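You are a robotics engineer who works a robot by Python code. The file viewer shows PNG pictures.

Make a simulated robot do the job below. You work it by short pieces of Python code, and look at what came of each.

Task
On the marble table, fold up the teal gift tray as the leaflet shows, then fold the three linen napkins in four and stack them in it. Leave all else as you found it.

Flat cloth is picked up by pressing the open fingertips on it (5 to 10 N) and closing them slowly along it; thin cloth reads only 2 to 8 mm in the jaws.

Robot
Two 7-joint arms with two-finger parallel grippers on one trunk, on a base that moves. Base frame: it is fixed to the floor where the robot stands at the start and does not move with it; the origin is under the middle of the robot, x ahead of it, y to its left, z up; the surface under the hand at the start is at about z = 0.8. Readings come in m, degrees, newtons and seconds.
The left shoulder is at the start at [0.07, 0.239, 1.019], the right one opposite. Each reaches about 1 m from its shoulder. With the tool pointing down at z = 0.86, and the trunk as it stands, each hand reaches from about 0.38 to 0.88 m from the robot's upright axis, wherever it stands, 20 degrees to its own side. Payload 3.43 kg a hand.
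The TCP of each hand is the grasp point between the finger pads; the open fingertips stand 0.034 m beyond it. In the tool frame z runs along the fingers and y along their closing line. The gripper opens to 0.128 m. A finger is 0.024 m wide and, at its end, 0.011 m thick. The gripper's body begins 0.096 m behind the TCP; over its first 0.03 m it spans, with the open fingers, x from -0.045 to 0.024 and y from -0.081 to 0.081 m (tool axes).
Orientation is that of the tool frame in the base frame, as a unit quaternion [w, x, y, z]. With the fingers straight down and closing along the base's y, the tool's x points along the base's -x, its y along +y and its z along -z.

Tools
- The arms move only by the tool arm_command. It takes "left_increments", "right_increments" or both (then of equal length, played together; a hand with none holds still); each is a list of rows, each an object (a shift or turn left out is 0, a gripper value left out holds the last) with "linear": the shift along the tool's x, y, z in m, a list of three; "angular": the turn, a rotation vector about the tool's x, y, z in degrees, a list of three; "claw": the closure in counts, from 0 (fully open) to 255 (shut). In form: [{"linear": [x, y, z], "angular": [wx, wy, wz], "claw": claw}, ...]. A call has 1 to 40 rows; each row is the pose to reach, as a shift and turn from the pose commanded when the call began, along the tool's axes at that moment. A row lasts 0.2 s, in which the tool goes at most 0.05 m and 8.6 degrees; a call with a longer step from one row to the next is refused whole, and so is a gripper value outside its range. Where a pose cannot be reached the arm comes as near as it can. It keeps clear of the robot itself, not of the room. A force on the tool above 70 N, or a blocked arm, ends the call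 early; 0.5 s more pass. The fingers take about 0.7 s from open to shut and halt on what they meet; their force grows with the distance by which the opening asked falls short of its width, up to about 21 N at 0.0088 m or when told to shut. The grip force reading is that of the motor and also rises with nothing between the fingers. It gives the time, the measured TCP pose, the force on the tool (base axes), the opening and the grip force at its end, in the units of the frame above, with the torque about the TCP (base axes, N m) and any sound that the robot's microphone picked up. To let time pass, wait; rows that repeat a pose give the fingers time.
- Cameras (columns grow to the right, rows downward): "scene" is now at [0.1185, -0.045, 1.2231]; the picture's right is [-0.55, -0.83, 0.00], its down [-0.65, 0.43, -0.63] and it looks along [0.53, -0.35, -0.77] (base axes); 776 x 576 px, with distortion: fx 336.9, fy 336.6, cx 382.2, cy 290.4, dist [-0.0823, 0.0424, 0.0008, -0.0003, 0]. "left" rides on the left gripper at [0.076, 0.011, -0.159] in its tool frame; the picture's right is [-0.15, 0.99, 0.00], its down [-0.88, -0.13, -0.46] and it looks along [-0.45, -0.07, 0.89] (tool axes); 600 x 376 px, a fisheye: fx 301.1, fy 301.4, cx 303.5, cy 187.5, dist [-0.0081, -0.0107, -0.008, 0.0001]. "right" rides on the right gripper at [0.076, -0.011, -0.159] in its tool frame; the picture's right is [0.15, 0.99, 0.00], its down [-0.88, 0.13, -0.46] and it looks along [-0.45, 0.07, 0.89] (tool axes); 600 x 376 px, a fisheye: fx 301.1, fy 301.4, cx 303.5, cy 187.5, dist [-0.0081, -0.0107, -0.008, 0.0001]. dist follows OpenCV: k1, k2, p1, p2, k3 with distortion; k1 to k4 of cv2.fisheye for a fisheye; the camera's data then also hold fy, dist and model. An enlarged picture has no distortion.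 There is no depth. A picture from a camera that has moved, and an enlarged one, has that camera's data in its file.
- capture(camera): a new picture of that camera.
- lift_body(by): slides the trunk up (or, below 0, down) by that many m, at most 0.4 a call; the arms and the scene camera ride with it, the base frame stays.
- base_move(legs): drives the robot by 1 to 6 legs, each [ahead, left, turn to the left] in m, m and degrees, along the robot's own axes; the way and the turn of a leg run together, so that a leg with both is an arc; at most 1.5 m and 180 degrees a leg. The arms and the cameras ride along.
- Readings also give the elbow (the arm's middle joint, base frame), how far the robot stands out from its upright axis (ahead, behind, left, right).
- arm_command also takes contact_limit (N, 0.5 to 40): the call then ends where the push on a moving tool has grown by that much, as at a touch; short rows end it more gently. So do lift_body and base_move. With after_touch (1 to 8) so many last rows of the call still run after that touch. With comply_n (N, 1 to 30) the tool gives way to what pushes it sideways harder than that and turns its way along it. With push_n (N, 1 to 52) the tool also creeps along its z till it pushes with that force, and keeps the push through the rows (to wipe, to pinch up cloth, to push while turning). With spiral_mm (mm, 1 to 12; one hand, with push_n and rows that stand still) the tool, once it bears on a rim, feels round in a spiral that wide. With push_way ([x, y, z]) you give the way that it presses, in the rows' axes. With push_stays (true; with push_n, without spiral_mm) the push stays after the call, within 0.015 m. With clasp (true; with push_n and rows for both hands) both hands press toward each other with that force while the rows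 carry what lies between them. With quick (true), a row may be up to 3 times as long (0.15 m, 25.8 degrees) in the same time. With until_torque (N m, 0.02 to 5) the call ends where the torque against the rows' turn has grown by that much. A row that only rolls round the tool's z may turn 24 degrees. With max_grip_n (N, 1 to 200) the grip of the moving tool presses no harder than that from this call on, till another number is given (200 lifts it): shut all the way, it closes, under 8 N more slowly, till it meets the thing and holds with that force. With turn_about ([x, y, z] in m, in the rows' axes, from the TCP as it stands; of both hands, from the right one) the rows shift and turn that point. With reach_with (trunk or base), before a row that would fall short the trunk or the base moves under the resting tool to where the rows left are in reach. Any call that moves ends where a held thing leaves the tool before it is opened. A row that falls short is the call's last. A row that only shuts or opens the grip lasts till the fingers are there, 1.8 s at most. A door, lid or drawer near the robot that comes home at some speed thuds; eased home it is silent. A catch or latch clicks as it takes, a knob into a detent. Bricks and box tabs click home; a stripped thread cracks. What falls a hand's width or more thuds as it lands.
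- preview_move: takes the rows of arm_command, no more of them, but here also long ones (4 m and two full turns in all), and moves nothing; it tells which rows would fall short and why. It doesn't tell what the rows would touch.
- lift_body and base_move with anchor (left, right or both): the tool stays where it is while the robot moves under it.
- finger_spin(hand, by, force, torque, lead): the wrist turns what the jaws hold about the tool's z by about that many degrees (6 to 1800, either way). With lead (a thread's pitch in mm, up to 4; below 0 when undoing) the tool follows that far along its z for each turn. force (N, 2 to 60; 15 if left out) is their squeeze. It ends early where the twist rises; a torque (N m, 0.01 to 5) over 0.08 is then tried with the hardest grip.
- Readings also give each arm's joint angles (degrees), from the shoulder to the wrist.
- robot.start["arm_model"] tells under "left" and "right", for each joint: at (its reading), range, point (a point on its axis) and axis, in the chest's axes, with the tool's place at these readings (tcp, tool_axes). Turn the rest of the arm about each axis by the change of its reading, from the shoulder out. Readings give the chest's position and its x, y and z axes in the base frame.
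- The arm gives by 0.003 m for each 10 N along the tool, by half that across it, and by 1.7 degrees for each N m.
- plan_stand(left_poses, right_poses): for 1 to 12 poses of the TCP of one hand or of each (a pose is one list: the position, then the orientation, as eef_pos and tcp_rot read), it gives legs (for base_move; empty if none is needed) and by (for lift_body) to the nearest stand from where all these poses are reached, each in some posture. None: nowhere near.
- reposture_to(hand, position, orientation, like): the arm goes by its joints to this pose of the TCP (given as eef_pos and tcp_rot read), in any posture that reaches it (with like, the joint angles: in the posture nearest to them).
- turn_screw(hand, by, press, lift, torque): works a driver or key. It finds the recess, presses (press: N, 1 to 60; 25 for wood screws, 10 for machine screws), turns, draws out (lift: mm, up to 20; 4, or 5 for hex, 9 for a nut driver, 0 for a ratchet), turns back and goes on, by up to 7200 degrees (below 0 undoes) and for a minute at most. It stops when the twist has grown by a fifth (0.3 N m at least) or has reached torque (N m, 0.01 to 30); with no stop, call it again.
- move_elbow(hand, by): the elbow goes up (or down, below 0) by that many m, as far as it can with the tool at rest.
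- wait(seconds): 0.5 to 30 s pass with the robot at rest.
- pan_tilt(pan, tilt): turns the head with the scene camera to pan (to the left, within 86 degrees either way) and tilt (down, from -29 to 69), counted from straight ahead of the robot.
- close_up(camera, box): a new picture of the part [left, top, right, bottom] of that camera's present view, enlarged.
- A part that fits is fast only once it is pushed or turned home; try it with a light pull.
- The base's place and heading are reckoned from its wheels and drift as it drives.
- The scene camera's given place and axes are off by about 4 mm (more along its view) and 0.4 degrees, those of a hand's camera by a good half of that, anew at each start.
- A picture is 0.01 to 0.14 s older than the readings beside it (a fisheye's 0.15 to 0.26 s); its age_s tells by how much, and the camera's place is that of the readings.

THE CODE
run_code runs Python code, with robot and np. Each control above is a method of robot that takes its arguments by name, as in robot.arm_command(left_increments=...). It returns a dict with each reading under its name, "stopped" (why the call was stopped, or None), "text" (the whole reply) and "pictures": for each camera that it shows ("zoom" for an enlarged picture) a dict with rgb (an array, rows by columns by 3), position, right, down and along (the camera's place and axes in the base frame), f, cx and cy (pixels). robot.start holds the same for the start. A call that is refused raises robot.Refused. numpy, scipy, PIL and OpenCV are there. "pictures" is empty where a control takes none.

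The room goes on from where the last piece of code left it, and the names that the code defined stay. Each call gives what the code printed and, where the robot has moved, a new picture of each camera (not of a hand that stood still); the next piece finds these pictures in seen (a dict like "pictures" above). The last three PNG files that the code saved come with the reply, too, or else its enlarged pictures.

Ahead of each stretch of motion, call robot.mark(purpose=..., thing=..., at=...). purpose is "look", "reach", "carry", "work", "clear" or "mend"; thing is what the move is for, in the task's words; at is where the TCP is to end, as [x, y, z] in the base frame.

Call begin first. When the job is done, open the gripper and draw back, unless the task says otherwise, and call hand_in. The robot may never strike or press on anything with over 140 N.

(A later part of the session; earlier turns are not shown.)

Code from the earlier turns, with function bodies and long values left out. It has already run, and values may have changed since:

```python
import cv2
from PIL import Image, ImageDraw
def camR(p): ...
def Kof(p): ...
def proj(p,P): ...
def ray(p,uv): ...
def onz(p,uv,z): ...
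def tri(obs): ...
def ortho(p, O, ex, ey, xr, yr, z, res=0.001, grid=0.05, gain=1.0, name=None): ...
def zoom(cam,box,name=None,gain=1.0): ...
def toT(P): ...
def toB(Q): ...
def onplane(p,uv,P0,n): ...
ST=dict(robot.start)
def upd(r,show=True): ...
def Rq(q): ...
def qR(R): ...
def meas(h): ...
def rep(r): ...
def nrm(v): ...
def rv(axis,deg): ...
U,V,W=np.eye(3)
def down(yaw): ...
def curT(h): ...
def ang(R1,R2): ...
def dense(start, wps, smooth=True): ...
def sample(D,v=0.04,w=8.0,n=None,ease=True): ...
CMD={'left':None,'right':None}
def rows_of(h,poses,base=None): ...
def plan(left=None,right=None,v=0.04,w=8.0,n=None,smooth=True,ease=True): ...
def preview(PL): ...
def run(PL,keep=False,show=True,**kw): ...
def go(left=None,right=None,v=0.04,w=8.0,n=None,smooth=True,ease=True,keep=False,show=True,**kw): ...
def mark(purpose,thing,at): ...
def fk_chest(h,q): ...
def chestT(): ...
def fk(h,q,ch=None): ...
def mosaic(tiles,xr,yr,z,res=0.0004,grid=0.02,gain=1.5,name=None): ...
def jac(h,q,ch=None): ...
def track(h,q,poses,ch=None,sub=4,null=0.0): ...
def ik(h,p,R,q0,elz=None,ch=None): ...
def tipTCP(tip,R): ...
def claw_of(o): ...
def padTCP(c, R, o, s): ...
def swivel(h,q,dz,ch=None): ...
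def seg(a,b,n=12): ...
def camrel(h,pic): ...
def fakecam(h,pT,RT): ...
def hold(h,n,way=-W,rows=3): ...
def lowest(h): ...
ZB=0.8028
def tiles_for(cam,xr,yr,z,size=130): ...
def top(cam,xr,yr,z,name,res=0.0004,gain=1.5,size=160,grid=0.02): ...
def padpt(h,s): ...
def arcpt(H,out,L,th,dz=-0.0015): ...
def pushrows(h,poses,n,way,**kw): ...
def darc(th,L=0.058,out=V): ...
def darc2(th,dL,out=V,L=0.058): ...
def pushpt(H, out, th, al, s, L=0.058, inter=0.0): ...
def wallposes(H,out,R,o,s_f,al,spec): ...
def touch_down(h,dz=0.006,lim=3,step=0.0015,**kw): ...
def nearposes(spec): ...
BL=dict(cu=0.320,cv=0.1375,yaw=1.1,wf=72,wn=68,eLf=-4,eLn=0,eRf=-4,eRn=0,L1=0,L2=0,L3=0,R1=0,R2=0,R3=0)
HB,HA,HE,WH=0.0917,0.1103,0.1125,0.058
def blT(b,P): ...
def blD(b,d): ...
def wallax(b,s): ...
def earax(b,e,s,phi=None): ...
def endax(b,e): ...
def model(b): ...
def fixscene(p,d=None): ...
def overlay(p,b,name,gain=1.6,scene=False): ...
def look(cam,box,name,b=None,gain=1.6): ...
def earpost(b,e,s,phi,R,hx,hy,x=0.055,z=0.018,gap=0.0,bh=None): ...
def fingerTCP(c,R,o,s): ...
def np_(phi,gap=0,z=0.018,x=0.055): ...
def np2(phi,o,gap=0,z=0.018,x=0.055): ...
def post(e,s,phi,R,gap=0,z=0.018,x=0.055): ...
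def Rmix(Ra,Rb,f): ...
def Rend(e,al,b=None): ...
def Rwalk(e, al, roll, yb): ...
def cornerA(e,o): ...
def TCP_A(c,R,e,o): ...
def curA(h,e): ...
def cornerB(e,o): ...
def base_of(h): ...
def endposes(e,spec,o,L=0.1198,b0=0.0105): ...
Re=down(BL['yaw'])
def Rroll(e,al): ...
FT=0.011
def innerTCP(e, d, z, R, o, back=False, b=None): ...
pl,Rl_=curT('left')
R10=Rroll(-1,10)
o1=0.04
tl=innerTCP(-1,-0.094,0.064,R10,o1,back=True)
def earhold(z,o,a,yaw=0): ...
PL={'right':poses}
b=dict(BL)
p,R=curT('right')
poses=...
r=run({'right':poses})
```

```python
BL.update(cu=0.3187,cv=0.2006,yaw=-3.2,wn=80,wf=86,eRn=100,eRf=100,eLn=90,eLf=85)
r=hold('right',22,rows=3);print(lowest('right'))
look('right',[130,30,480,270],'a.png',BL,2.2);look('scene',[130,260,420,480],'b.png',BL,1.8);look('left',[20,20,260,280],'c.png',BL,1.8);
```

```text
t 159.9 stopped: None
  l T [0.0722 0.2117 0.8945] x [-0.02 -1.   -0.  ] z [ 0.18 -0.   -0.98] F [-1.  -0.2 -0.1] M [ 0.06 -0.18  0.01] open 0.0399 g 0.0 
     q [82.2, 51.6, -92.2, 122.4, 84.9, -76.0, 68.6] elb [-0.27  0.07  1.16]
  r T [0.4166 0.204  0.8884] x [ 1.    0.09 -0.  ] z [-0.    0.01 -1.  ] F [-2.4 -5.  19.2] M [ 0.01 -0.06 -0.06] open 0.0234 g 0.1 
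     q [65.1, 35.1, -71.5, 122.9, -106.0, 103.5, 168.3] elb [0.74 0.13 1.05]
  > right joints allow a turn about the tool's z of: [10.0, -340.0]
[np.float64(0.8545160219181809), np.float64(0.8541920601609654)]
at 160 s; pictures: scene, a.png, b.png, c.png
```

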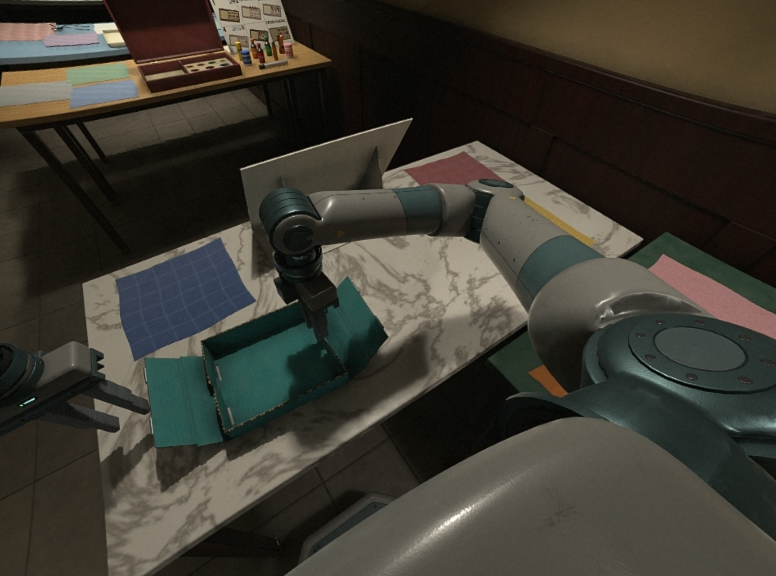

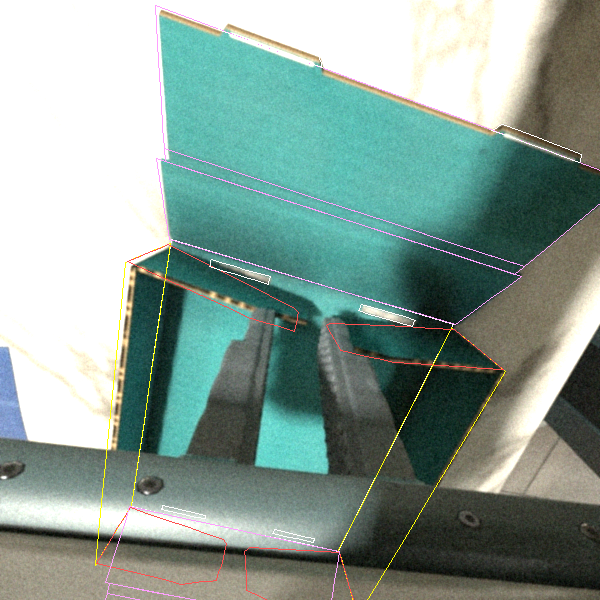

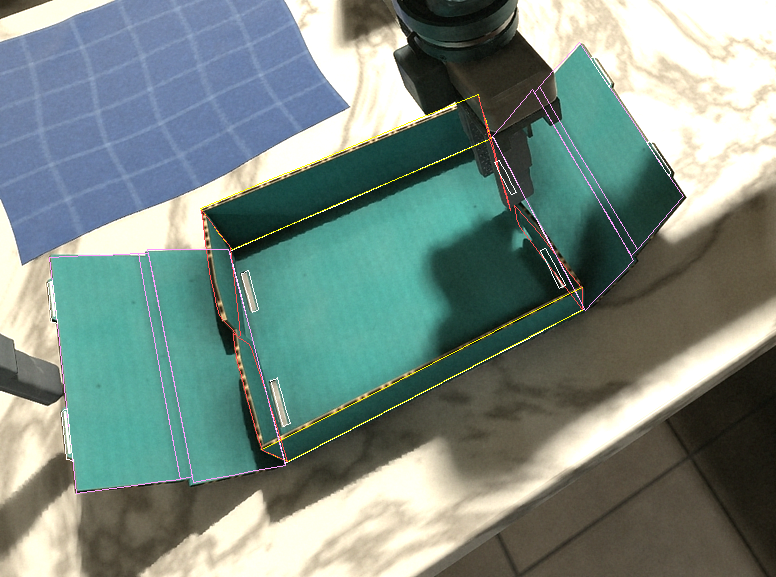

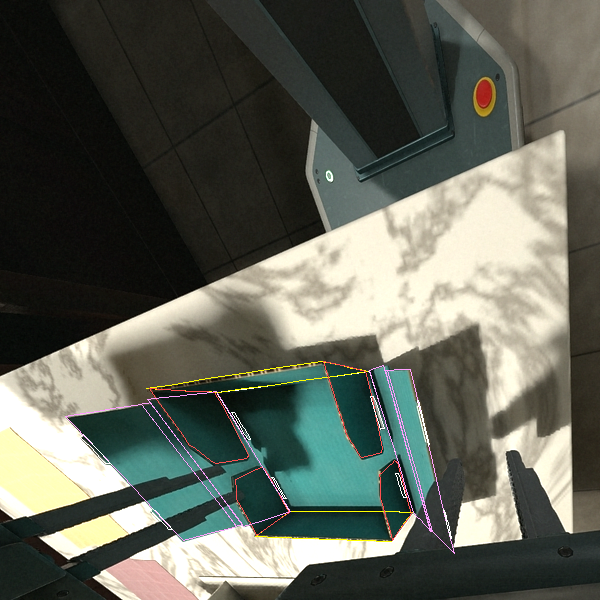

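```python
ZC=0.058
def ph1(e,th,al,s,o):
    R=Rroll(e,al);c=pushpt([0,0,0],U,th,al,s,L=0.1205)
    return (innerTCP(e,-c[0],c[2],R,o,back=True),R,claw_of(o))
def ph2(e,psi,r,o,al=0):
    R=Rroll(e,al);t=np.radians(psi);k=0.002
    return (innerTCP(e,r*np.sin(t)-k*np.cos(t),ZC+r*np.cos(t)+k*np.sin(t),R,o,back=True),R,claw_of(o))
CMD['left']=None
poses=[ph1(-1,*x) for x in[(44,9,.017,.04),(52,7,.018,.04),(63,5,.019,.04),(75,2,.019,.04),(86,0,.019,.04)]]+[ph2(-1,*x) for x in[(8,.043,.04),(18,.043,.04),(28,.043,.044),(38,.044,.048),(46,.045,.052)]]
print([ (x[0]-curT('left')[0]).round(3) for x in poses[:2]])
r=preview({'left':poses})
mark('work','teal gift tray: roll the left inner wall over the ears',poses[-1][0])
r=run({'left':poses},keep=True)
b=dict(BL);b.update(L1=91,L2=32,L3=14)
look('left',[150,0,420,270],'a.png',b,1.8);look('scene',[160,300,320,460],'b.png',b,2.2);look('right',[150,150,450,290],'c.png',None,2.5);
```

```text
[array([0.012, 0.002, 0.002]), array([0.025, 0.001, 0.014])]
10 rows: every row is in reach
t 162.4 stopped: None
  l T [0.2002 0.2077 0.9276] x [-0.05 -1.   -0.  ] z [-0.01  0.   -1.  ] F [-4.4 -0.9  1.2] M [-0.    0.08 -0.03] open 0.0514 g 0.1 
     q [88.1, 28.2, -93.5, 118.9, 86.3, -87.5, 87.1] elb [-0.13  0.17  1.18]
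  r T [0.4163 0.204  0.8877] x [ 1.    0.08 -0.  ] z [-0.    0.01 -1.  ] F [-2.4 -4.3 21. ] M [-0.01 -0.06 -0.1 ] open 0.0231 g 0.1 
     q [65.0, 35.1, -71.5, 122.9, -106.2, 103.5, 168.4] elb [0.74 0.13 1.05]
  > left joints allow a turn about the tool's z of: [250.0, -80.0]
at 163 s; pictures: scene, left, a.png, b.png, c.png
```

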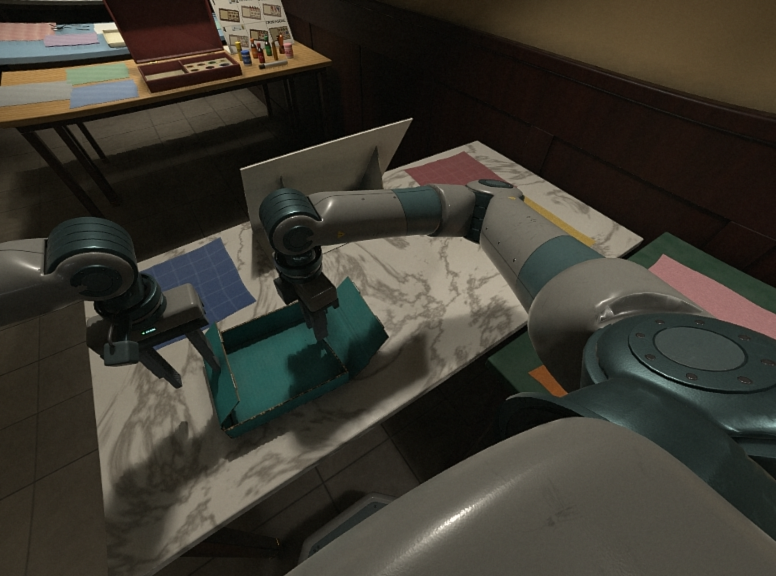

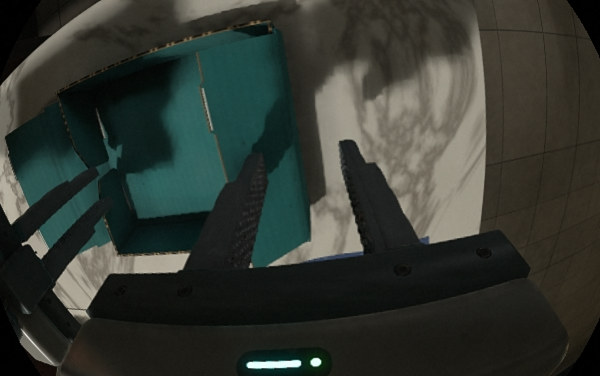

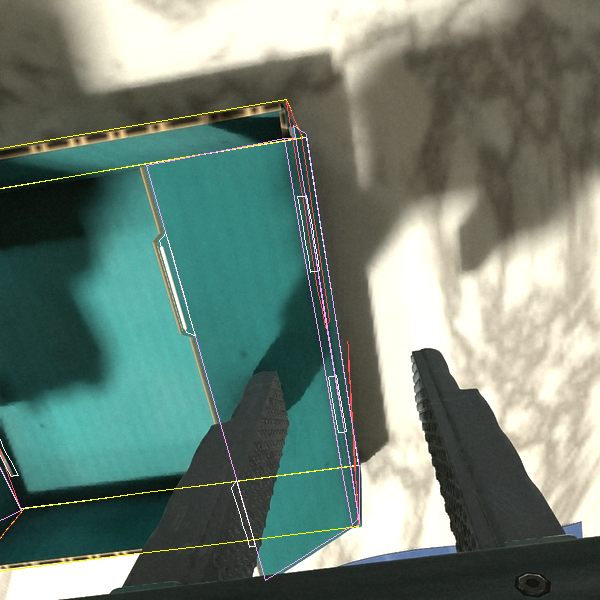

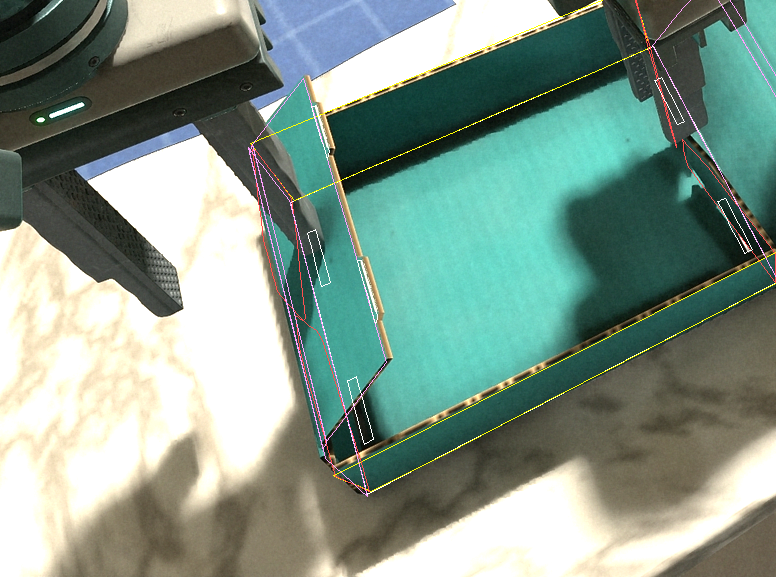

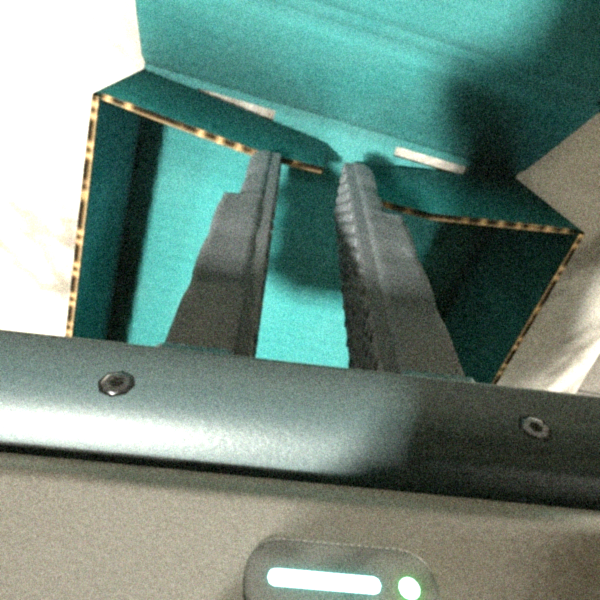

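```python
def ph3(e,chi,clear,r2=0.038,dz=0,b=None):
    R=Rroll(e,0);t=np.radians(chi);k=0.0016
    d=0.0068+r2*np.cos(t)+k*np.sin(t);o=d+0.0015+clear
    return (innerTCP(e,d,ZC-r2*np.sin(t)+k*np.cos(t)+dz,R,o,b=b),R,claw_of(o))
poses=[ph2(-1,*x) for x in[(57,.047,.054),(69,.050,.054),(80,.053,.054)]]+[ph3(-1,*x) for x in[(0,.007),(12,.005),(24,.003),(36,.001)]]
print([((x[0]).round(3),round(x[2])) for x in poses])
mark('work','teal gift tray: roll the left inner wall over the ears',poses[-1][0])
r=run({'left':poses},keep=True)
b=dict(BL);b.update(L1=90,L2=90,L3=36,wn=84)
look('left',[150,0,420,270],'a.png',b,1.8);look('scene',[160,300,320,460],'b.png',b,2.2);
```

```text
[(array([0.207, 0.207, 0.922]), 147), (array([0.214, 0.206, 0.915]), 147), (array([0.22 , 0.206, 0.906]), 147), (array([0.224, 0.206, 0.896]), 149), (array([0.225, 0.206, 0.888]), 154), (array([0.225, 0.206, 0.881]), 162), (array([0.224, 0.206, 0.874]), 173)]
t 164.4 stopped: None
  l T [0.2258 0.2064 0.8767] x [-0.05 -1.   -0.  ] z [-0.01  0.   -1.  ] F [-2.3  0.5  7.4] M [ 0.12 -0.07  0.01] open 0.0416 g 0.7 
     q [83.3, 24.5, -96.1, 116.0, 80.4, -85.1, 88.7] elb [-0.11  0.18  1.15]
  r T [0.417  0.2027 0.8845] x [1.   0.09 0.  ] z [ 0.    0.01 -1.  ] F [-2.5 -8.7 21.1] M [ 0.09 -0.13 -0.02] open 0.0255 g 0.0 
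     q [64.7, 35.1, -71.8, 122.9, -106.6, 103.3, 168.2] elb [0.74 0.13 1.05]
  > left joints allow a turn about the tool's z of: [260.0, -90.0]
at 164 s; pictures: scene, right, left, a.png, b.png
```

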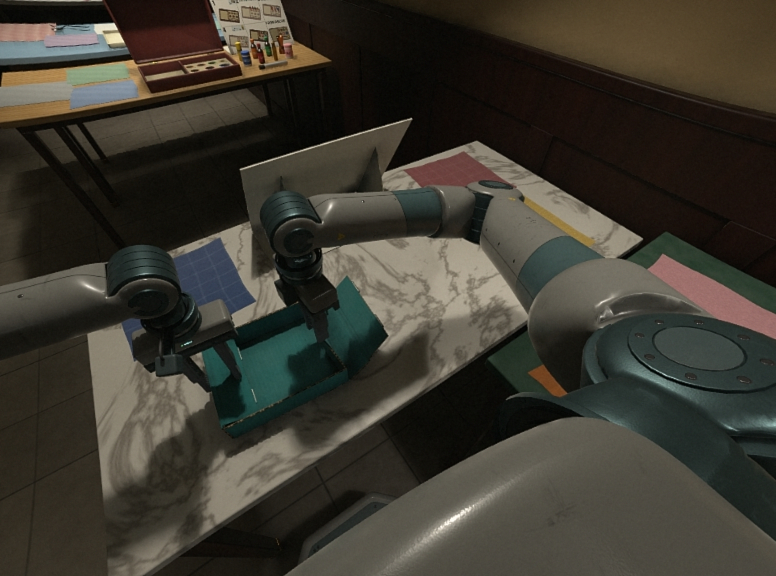

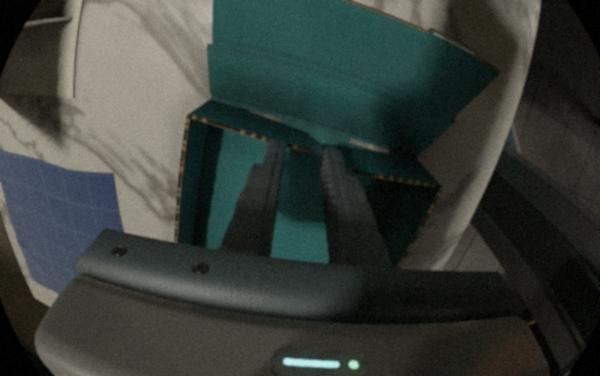

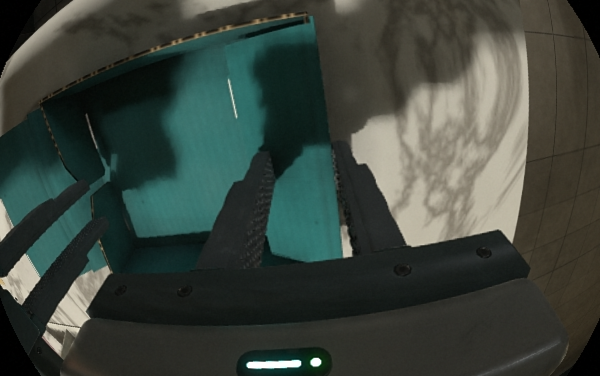

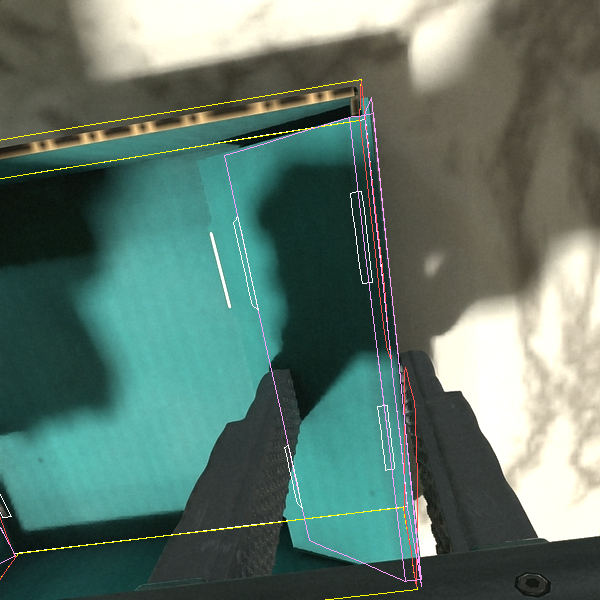

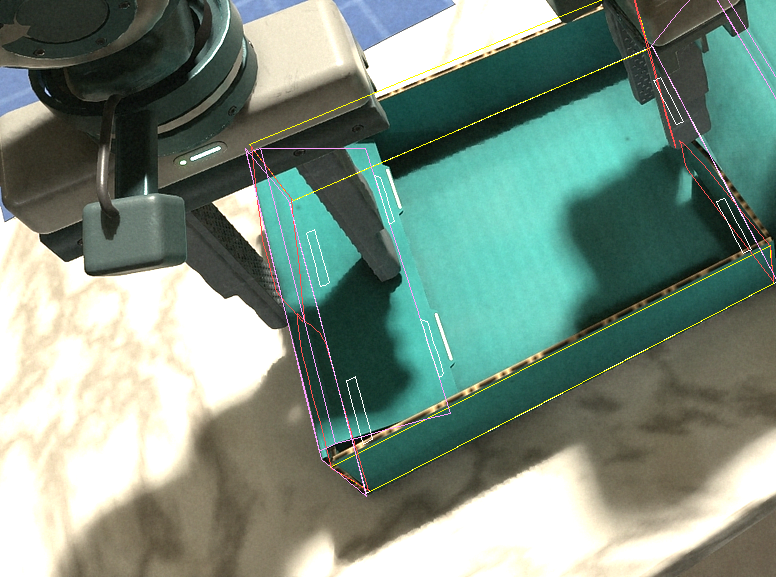

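```python
poses=[ph3(-1,*x) for x in[(46,.0005),(57,0),(68,0),(78,-.0005),(86,-.001),(90,-.002),(90,-.002)]]
mark('work','teal gift tray: press the left inner wall out against the ears',poses[-1][0])
r=run({'left':poses},keep=True)
b=dict(BL);b.update(L1=90,L2=90,L3=90,wn=88,wf=89)
look('left',[200,0,420,270],'a.png',None,2.2);look('scene',[180,320,300,450],'b.png',None,2.6);
```

```text
t 165.9 stopped: None
  l T [0.2158 0.2071 0.8662] x [-0.05 -1.   -0.01] z [ 0.01  0.01 -1.  ] F [ 2.6 -1.7 22. ] M [-0.07 -0.16  0.03] open 0.0192 g 21.4 
     q [82.2, 26.4, -96.5, 116.5, 78.9, -83.9, 87.4] elb [-0.12  0.18  1.14]
  r T [0.4175 0.2031 0.8844] x [1.   0.09 0.  ] z [-0.    0.02 -1.  ] F [-2.6 -4.2 21. ] M [ 0.19 -0.03  0.04] open 0.0262 g 0.1 
     q [64.7, 35.1, -71.8, 122.9, -106.9, 103.2, 168.0] elb [0.74 0.13 1.05]
  > left joints allow a turn about the tool's z of: [260.0, -90.0]
at 166 s; pictures: scene, left, a.png, b.png
```

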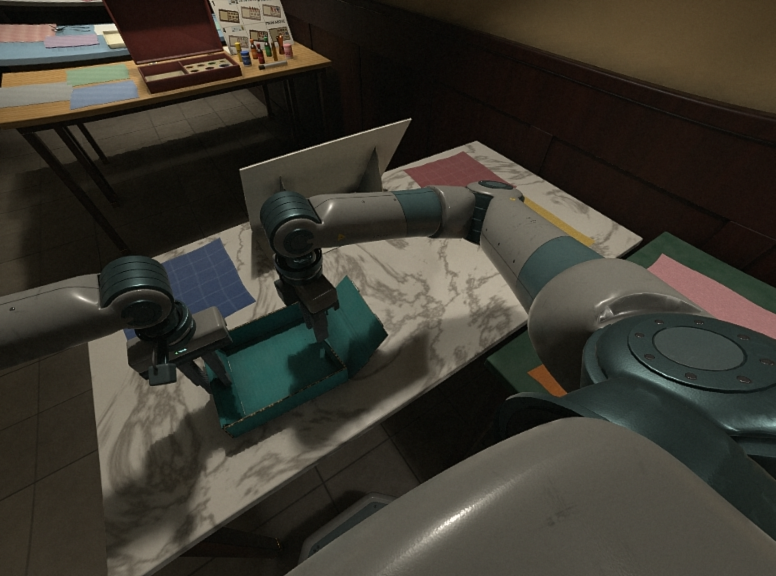

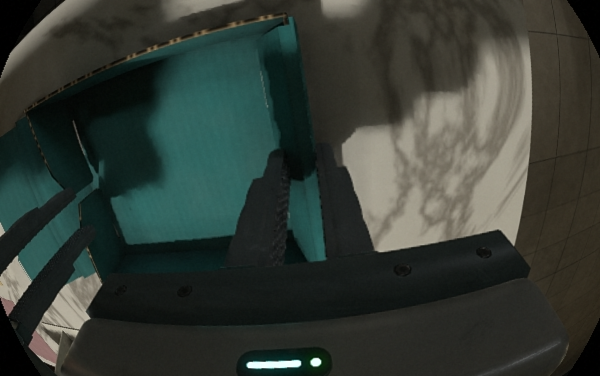

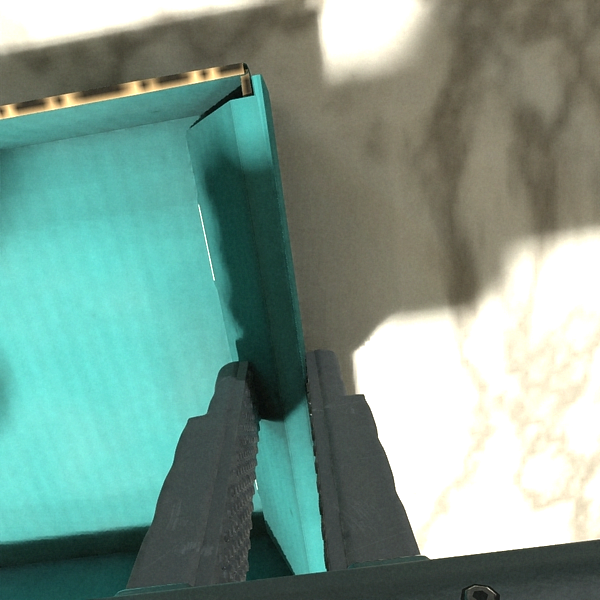

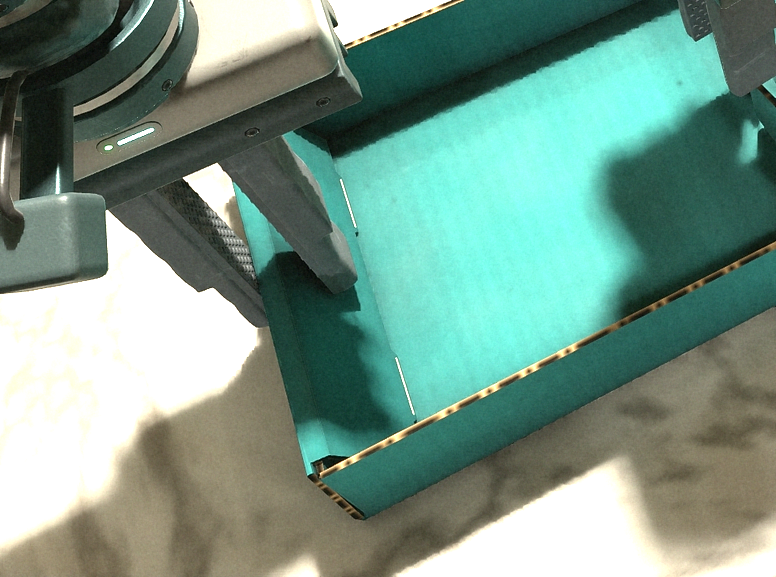

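```python
pc,Rc=CMD['left']
poses=[(pc+[-0.001,0,dz],Rc,claw_of(0.004)) for dz in(0.005,0.009,0.012,0.012,0.012)]
mark('work','teal gift tray: press the left inner wall out against the ears',poses[-1][0])
r=run({'left':poses},keep=True)
look('left',[200,0,420,270],'a.png',None,2.2);look('scene',[180,320,300,450],'b.png',None,2.6);
```

```text
t 167.0 stopped: None
  l T [0.2144 0.2071 0.8682] x [-0.05 -1.   -0.01] z [ 0.01  0.   -1.  ] F [ 7.4  1.1 -1.6] M [-0.02 -0.28  0.05] open 0.0182 g 19.6 
     q [82.3, 26.9, -96.2, 117.1, 79.0, -83.9, 87.5] elb [-0.12  0.17  1.14]
  r T [0.4181 0.2033 0.8845] x [1.   0.09 0.  ] z [ 0.    0.01 -1.  ] F [-1.7 -6.3 21.3] M [ 0.17 -0.17  0.  ] open 0.0259 g 0.0 
     q [64.8, 35.1, -71.8, 123.1, -106.7, 103.4, 168.3] elb [0.74 0.13 1.05]
  > left joints allow a turn about the tool's z of: [260.0, -90.0]
at 167 s; pictures: scene, a.png, b.png
```

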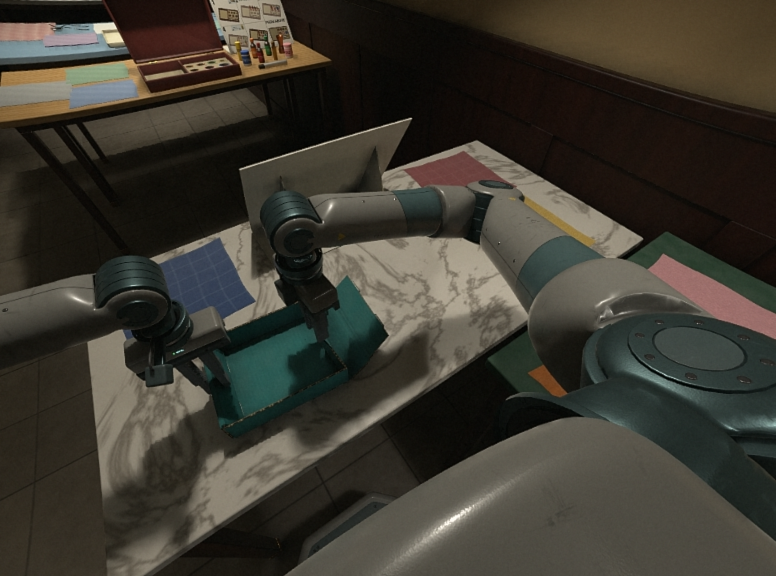

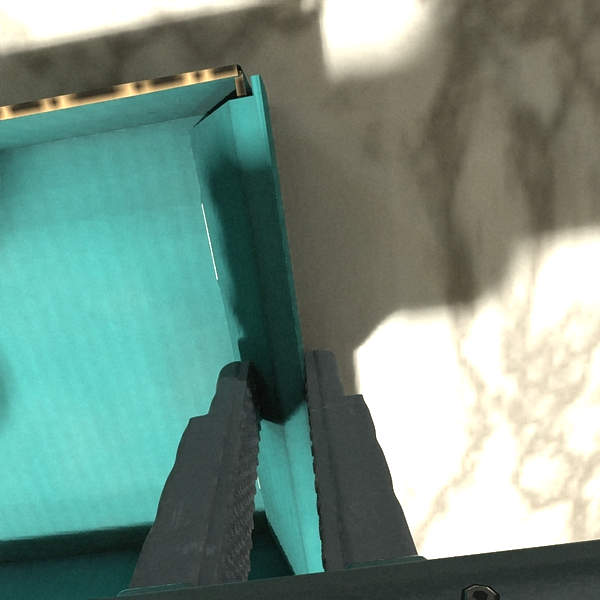

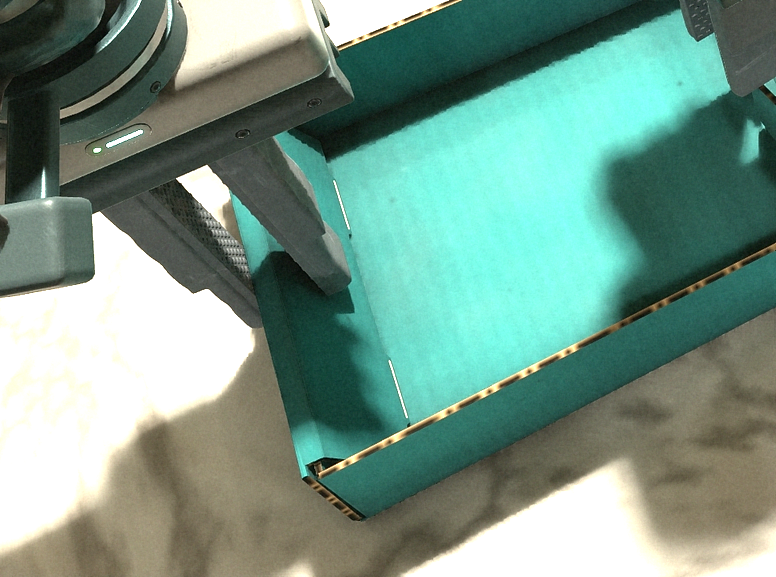

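```python
b=dict(BL);b.update(L1=87,L2=135,L3=28,wn=88,wf=89)
P1=look('left',[250,5,330,85],'a.png',None,3);overlay(P1,b,'c.png',3)
P2=look('scene',[205,395,260,440],'b.png',None,3.2)
```

```text
at 167 s; pictures: a.png, c.png, b.png
```

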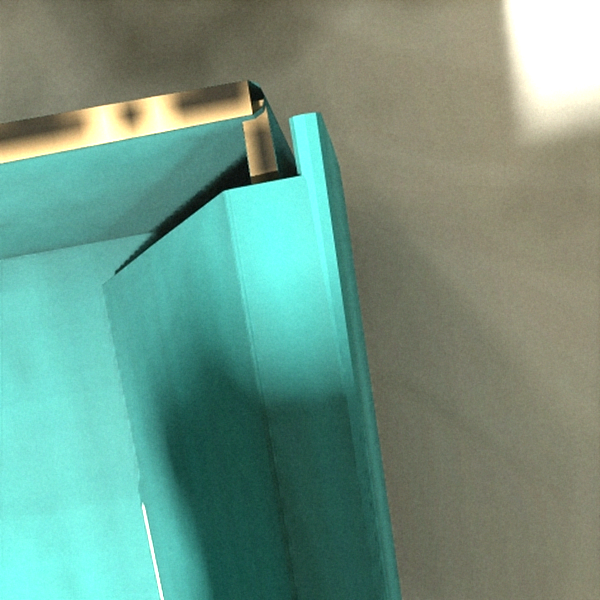

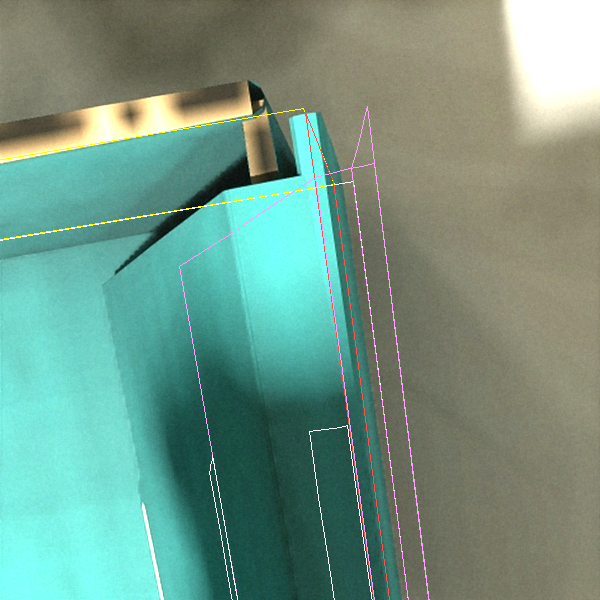

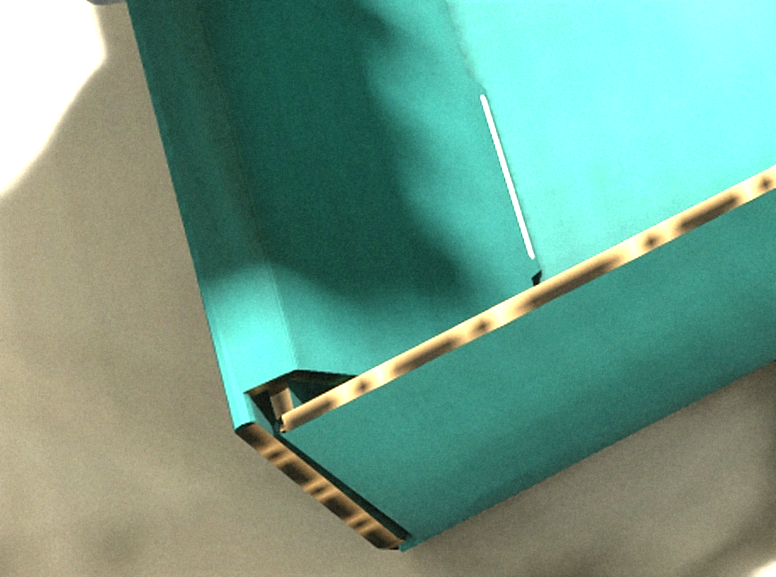

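```python
BL.update(cu=0.3215)
R=Rroll(-1,0);udir=blD(BL,U)
def pinch(e,z,o,dout=-0.0018,oc=None):
    R=Rroll(e,0);c=blT(BL,[e*(HE-dout),0,z]);return (c-0.034*R[:,2]-o/2*R[:,1],R,claw_of(o if oc is None else oc))
print(pinch(-1,0.031,0.018)[0],curT('left')[0],CMD['left'][0])
poses=[pinch(-1,*x) for x in[(0.032,0.021),(0.029,0.024),(0.022,0.028),(0.014,0.032),(0.009,0.034),(0.008,0.033)]]
poses+=[pinch(-1,0.008,o,oc=oc) for o,oc in[(0.029,0.026),(0.024,0.018),(0.019,0.010),(0.014,0.003),(0.011,0.0),(0.010,0.0),(0.010,0.0)]]
mark('work','teal gift tray: press the left inner wall out against the ears',poses[-1][0])
r=run({'left':poses},keep=True)
look('left',[200,0,420,270],'a.png',None,2.2);look('scene',[180,320,300,450],'b.png',None,2.6);
```

```text
[0.2164 0.2065 0.8678] [0.2144 0.2071 0.8682] [0.2098 0.2066 0.8688]
t 169.8 stopped: None
  l T [0.2189 0.2072 0.8481] x [-0.05 -1.   -0.  ] z [ 0.02  0.   -1.  ] F [8.9 1.1 6.6] M [-0.15 -0.59 -0.01] open 0.0227 g 17.9 
     q [80.9, 26.3, -97.7, 115.8, 77.2, -82.0, 87.3] elb [-0.12  0.17  1.13]
  r T [0.418  0.2041 0.8843] x [1.   0.09 0.  ] z [-0.    0.02 -1.  ] F [-1.8 -3.6 22.4] M [ 0.25 -0.13  0.02] open 0.0269 g 0.0 
     q [64.7, 35.1, -71.8, 123.1, -107.1, 103.3, 168.2] elb [0.74 0.13 1.05]
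  > left joints allow a turn about the tool's z of: [260.0, -90.0]
at 170 s; pictures: scene, left, a.png, b.png
```

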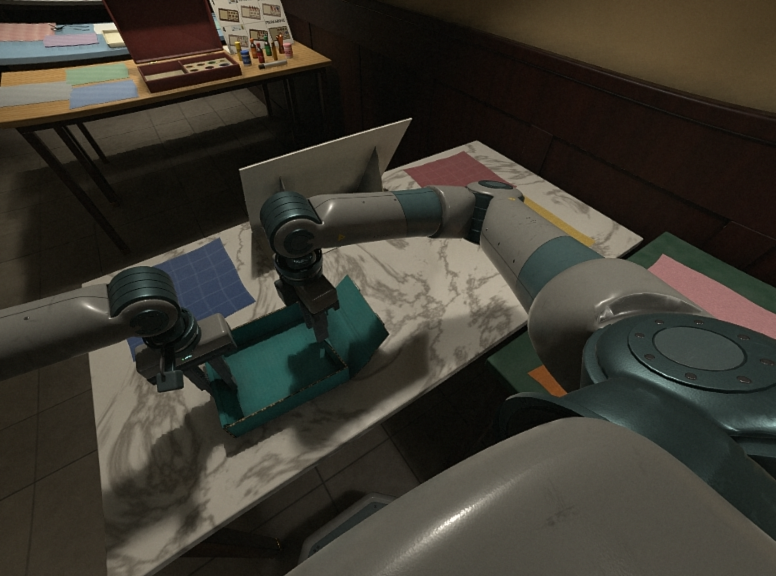

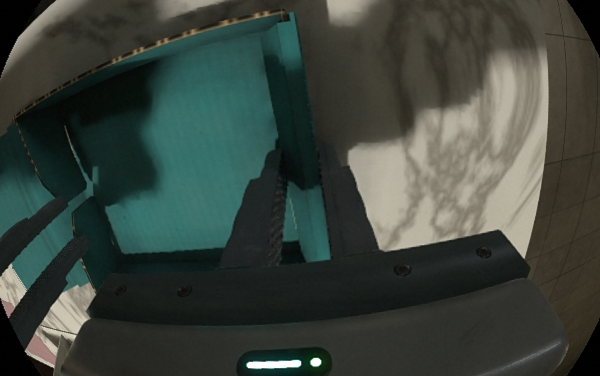

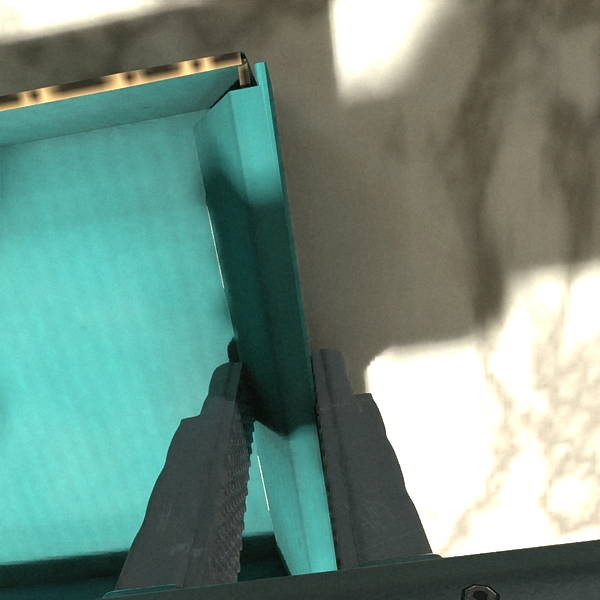

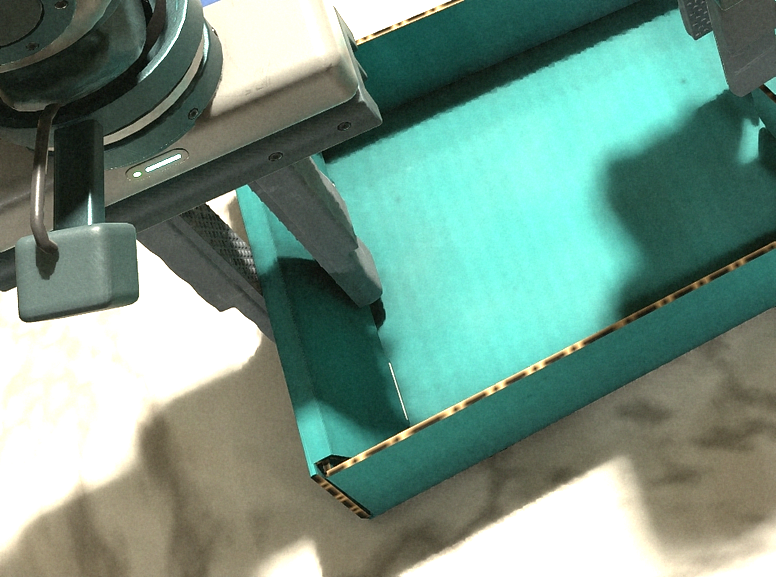

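```python
TRb=top('right',(0.36,0.50),(0.09,0.30),ZB,'a.png',res=0.0003,grid=0.01,gain=2.5)
TLb=top('left',(0.18,0.46),(0.09,0.30),ZB+0.0565,'b.png',res=0.0003,grid=0.01,gain=2,size=120)
P1=look('left',[250,0,330,80],'c.png',None,3)
```

```text
at 170 s; pictures: a.png, b.png, c.png
```

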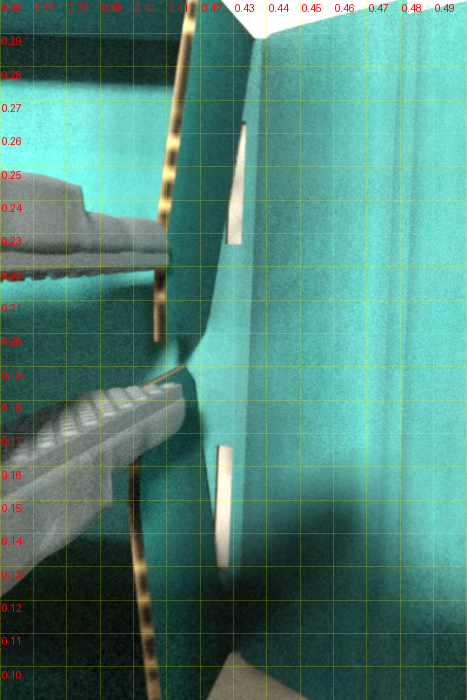

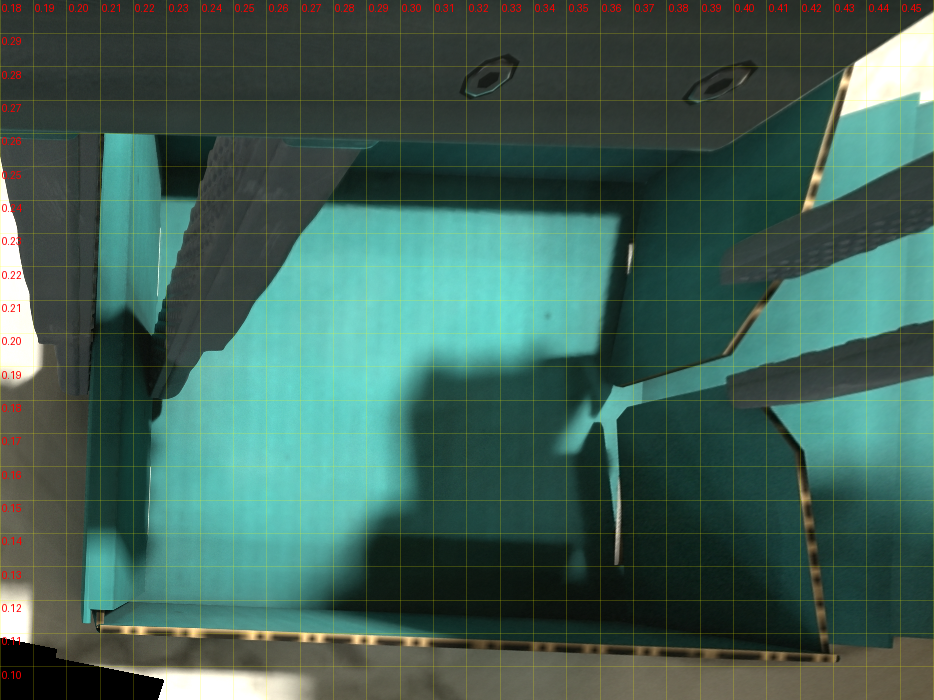

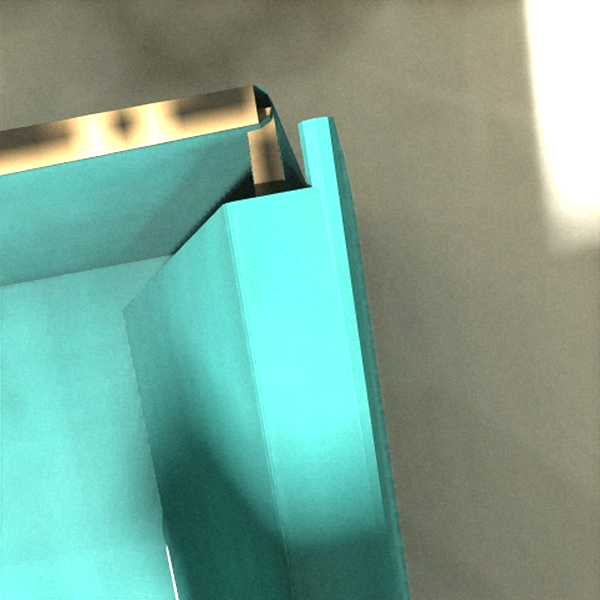

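```python
BL.update(cu=0.3236,cv=0.2017,yaw=-2.3,wn=88,wf=89)
def ph3b(e,chi,r2,sft,dout,dz=0,oc=None):
    R=Rroll(e,0);t=np.radians(chi);k=0.0014
    d=0.0068+r2*np.cos(t)+k*np.sin(t)-sft;o=d-dout
    return (innerTCP(e,d,ZC-r2*np.sin(t)+k*np.cos(t)+dz,R,o),R,claw_of(o if oc is None else oc))
up=[ph3b(-1,*x) for x in[(68,.046,0,-.002,-.002),(60,.046,0,-.003,-.002),(48,.046,.001,-.004,-.002),(35,.046,.002,-.005,-.001),(22,.046,.004,-.007,0),(13,.046,.006,-.008,0),(11,.045,.007,-.008,0)]]
print([(x[0].round(4),round(x[2])) for x in up],CMD['left'][0])
mark('mend','teal gift tray: left inner wall jammed short of the slots',up[-1][0])
r=run({'left':up},keep=True)
look('left',[250,5,330,85],'a.png',None,2.5);look('scene',[205,385,270,440],'b.png',None,3);
```

```text
[(array([0.2228, 0.2057, 0.8507]), 201), (array([0.2252, 0.2057, 0.8537]), 187), (array([0.228 , 0.2055, 0.8596]), 172), (array([0.2303, 0.2054, 0.8686]), 159), (array([0.2307, 0.2054, 0.8789]), 149), (array([0.2301, 0.2055, 0.8858]), 148), (array([0.2293, 0.2055, 0.8876]), 151)] [0.2124 0.2067 0.8448]
t 172.4 stopped: None
  l T [0.2305 0.2065 0.887 ] x [-0.04 -1.   -0.  ] z [-0.  0. -1.] F [-0.4 -0.9 -0.8] M [ 0.17 -0.06  0.  ] open 0.0528 g 0.0 
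     q [84.0, 24.2, -95.1, 116.3, 81.4, -85.7, 89.7] elb [-0.11  0.18  1.16]
  r T [0.4175 0.2042 0.8843] x [1.   0.09 0.  ] z [ 0.    0.02 -1.  ] F [-1.2 -3.9 22.4] M [ 0.35 -0.21 -0.04] open 0.0269 g 0.0 
     q [64.7, 35.1, -71.8, 123.2, -107.2, 103.4, 168.4] elb [0.74 0.13 1.05]
  > left joints allow a turn about the tool's z of: [260.0, -80.0]
at 172 s; pictures: scene, left, a.png, b.png
```

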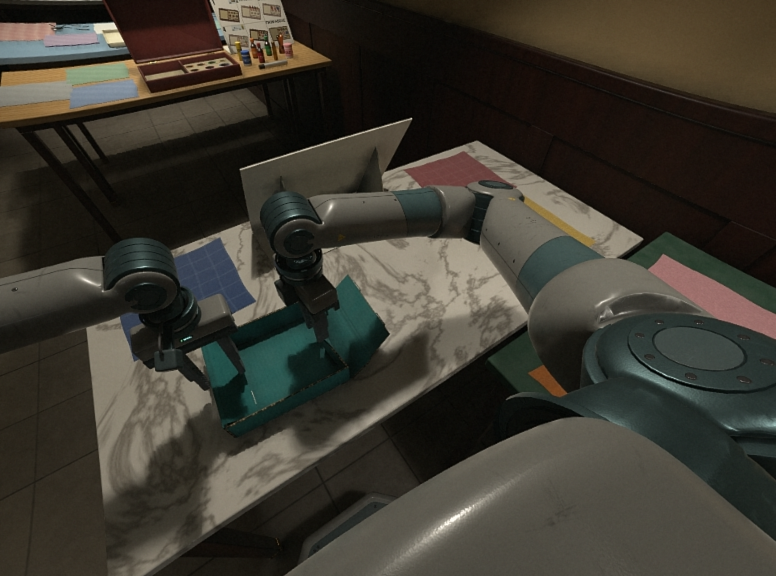

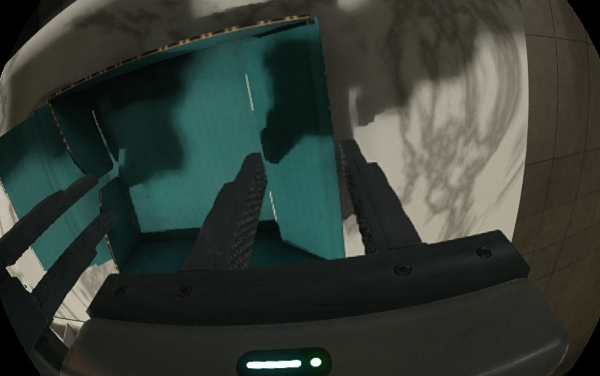

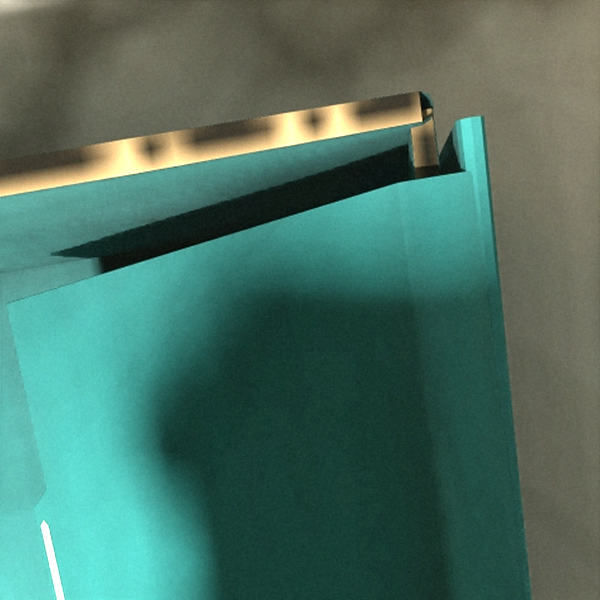

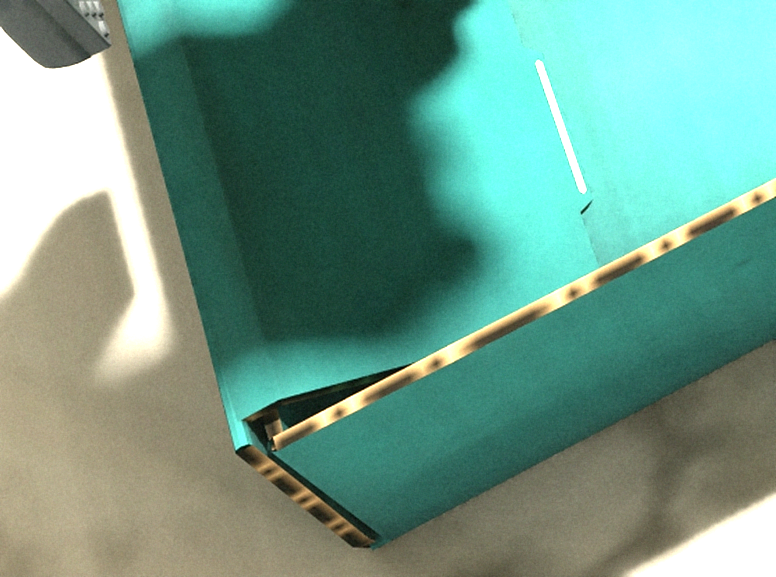

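```python
def section(p,b0,name,dr=(-0.012,0.06),zr=(-0.005,0.07),res=0.0001,e=-1,gain=3,scene=False):
    if scene:p=fixscene(p)
    ds=np.arange(dr[0],dr[1],res);zs=np.arange(zr[1],zr[0],-res);D,Zz=np.meshgrid(ds,zs)
    P=toB(blT(BL,np.c_[e*(HE-D.ravel()),np.full(D.size,b0),Zz.ravel()]))
    uv=proj(p,P).astype(np.float32)
    im=cv2.remap(np.ascontiguousarray(p['rgb']),uv[:,0].reshape(D.shape),uv[:,1].reshape(D.shape),cv2.INTER_CUBIC)
    I=Image.fromarray(np.clip(im*float(gain),0,255).astype(np.uint8));d=ImageDraw.Draw(I,'RGBA')
    for g in np.arange(-0.01,dr[1],0.005):
        u=(g-dr[0])/res;d.line([(u,0),(u,im.shape[0])],fill=(255,255,0,60));d.text((u+2,2),f'{g*1000:.0f}',fill=(255,0,0,255))
    for g in np.arange(0,zr[1],0.005):
        v=(zr[1]-g)/res;d.line([(0,v),(im.shape[1],v)],fill=(255,255,0,60));d.text((2,v+2),f'{g*1000:.0f}',fill=(255,0,0,255))
    I.save(name)
Ps=zoom('scene',[212,395,268,440]);Pl=zoom('left',[235,5,330,60])
section(Ps,-0.089,'a.png',scene=True);section(Pl,-0.089,'b.png')
Image.fromarray(np.clip(Ps['rgb']*3.,0,255).astype(np.uint8)).save('c.png')
```

```text
at 172 s; pictures: a.png, b.png, c.png
```

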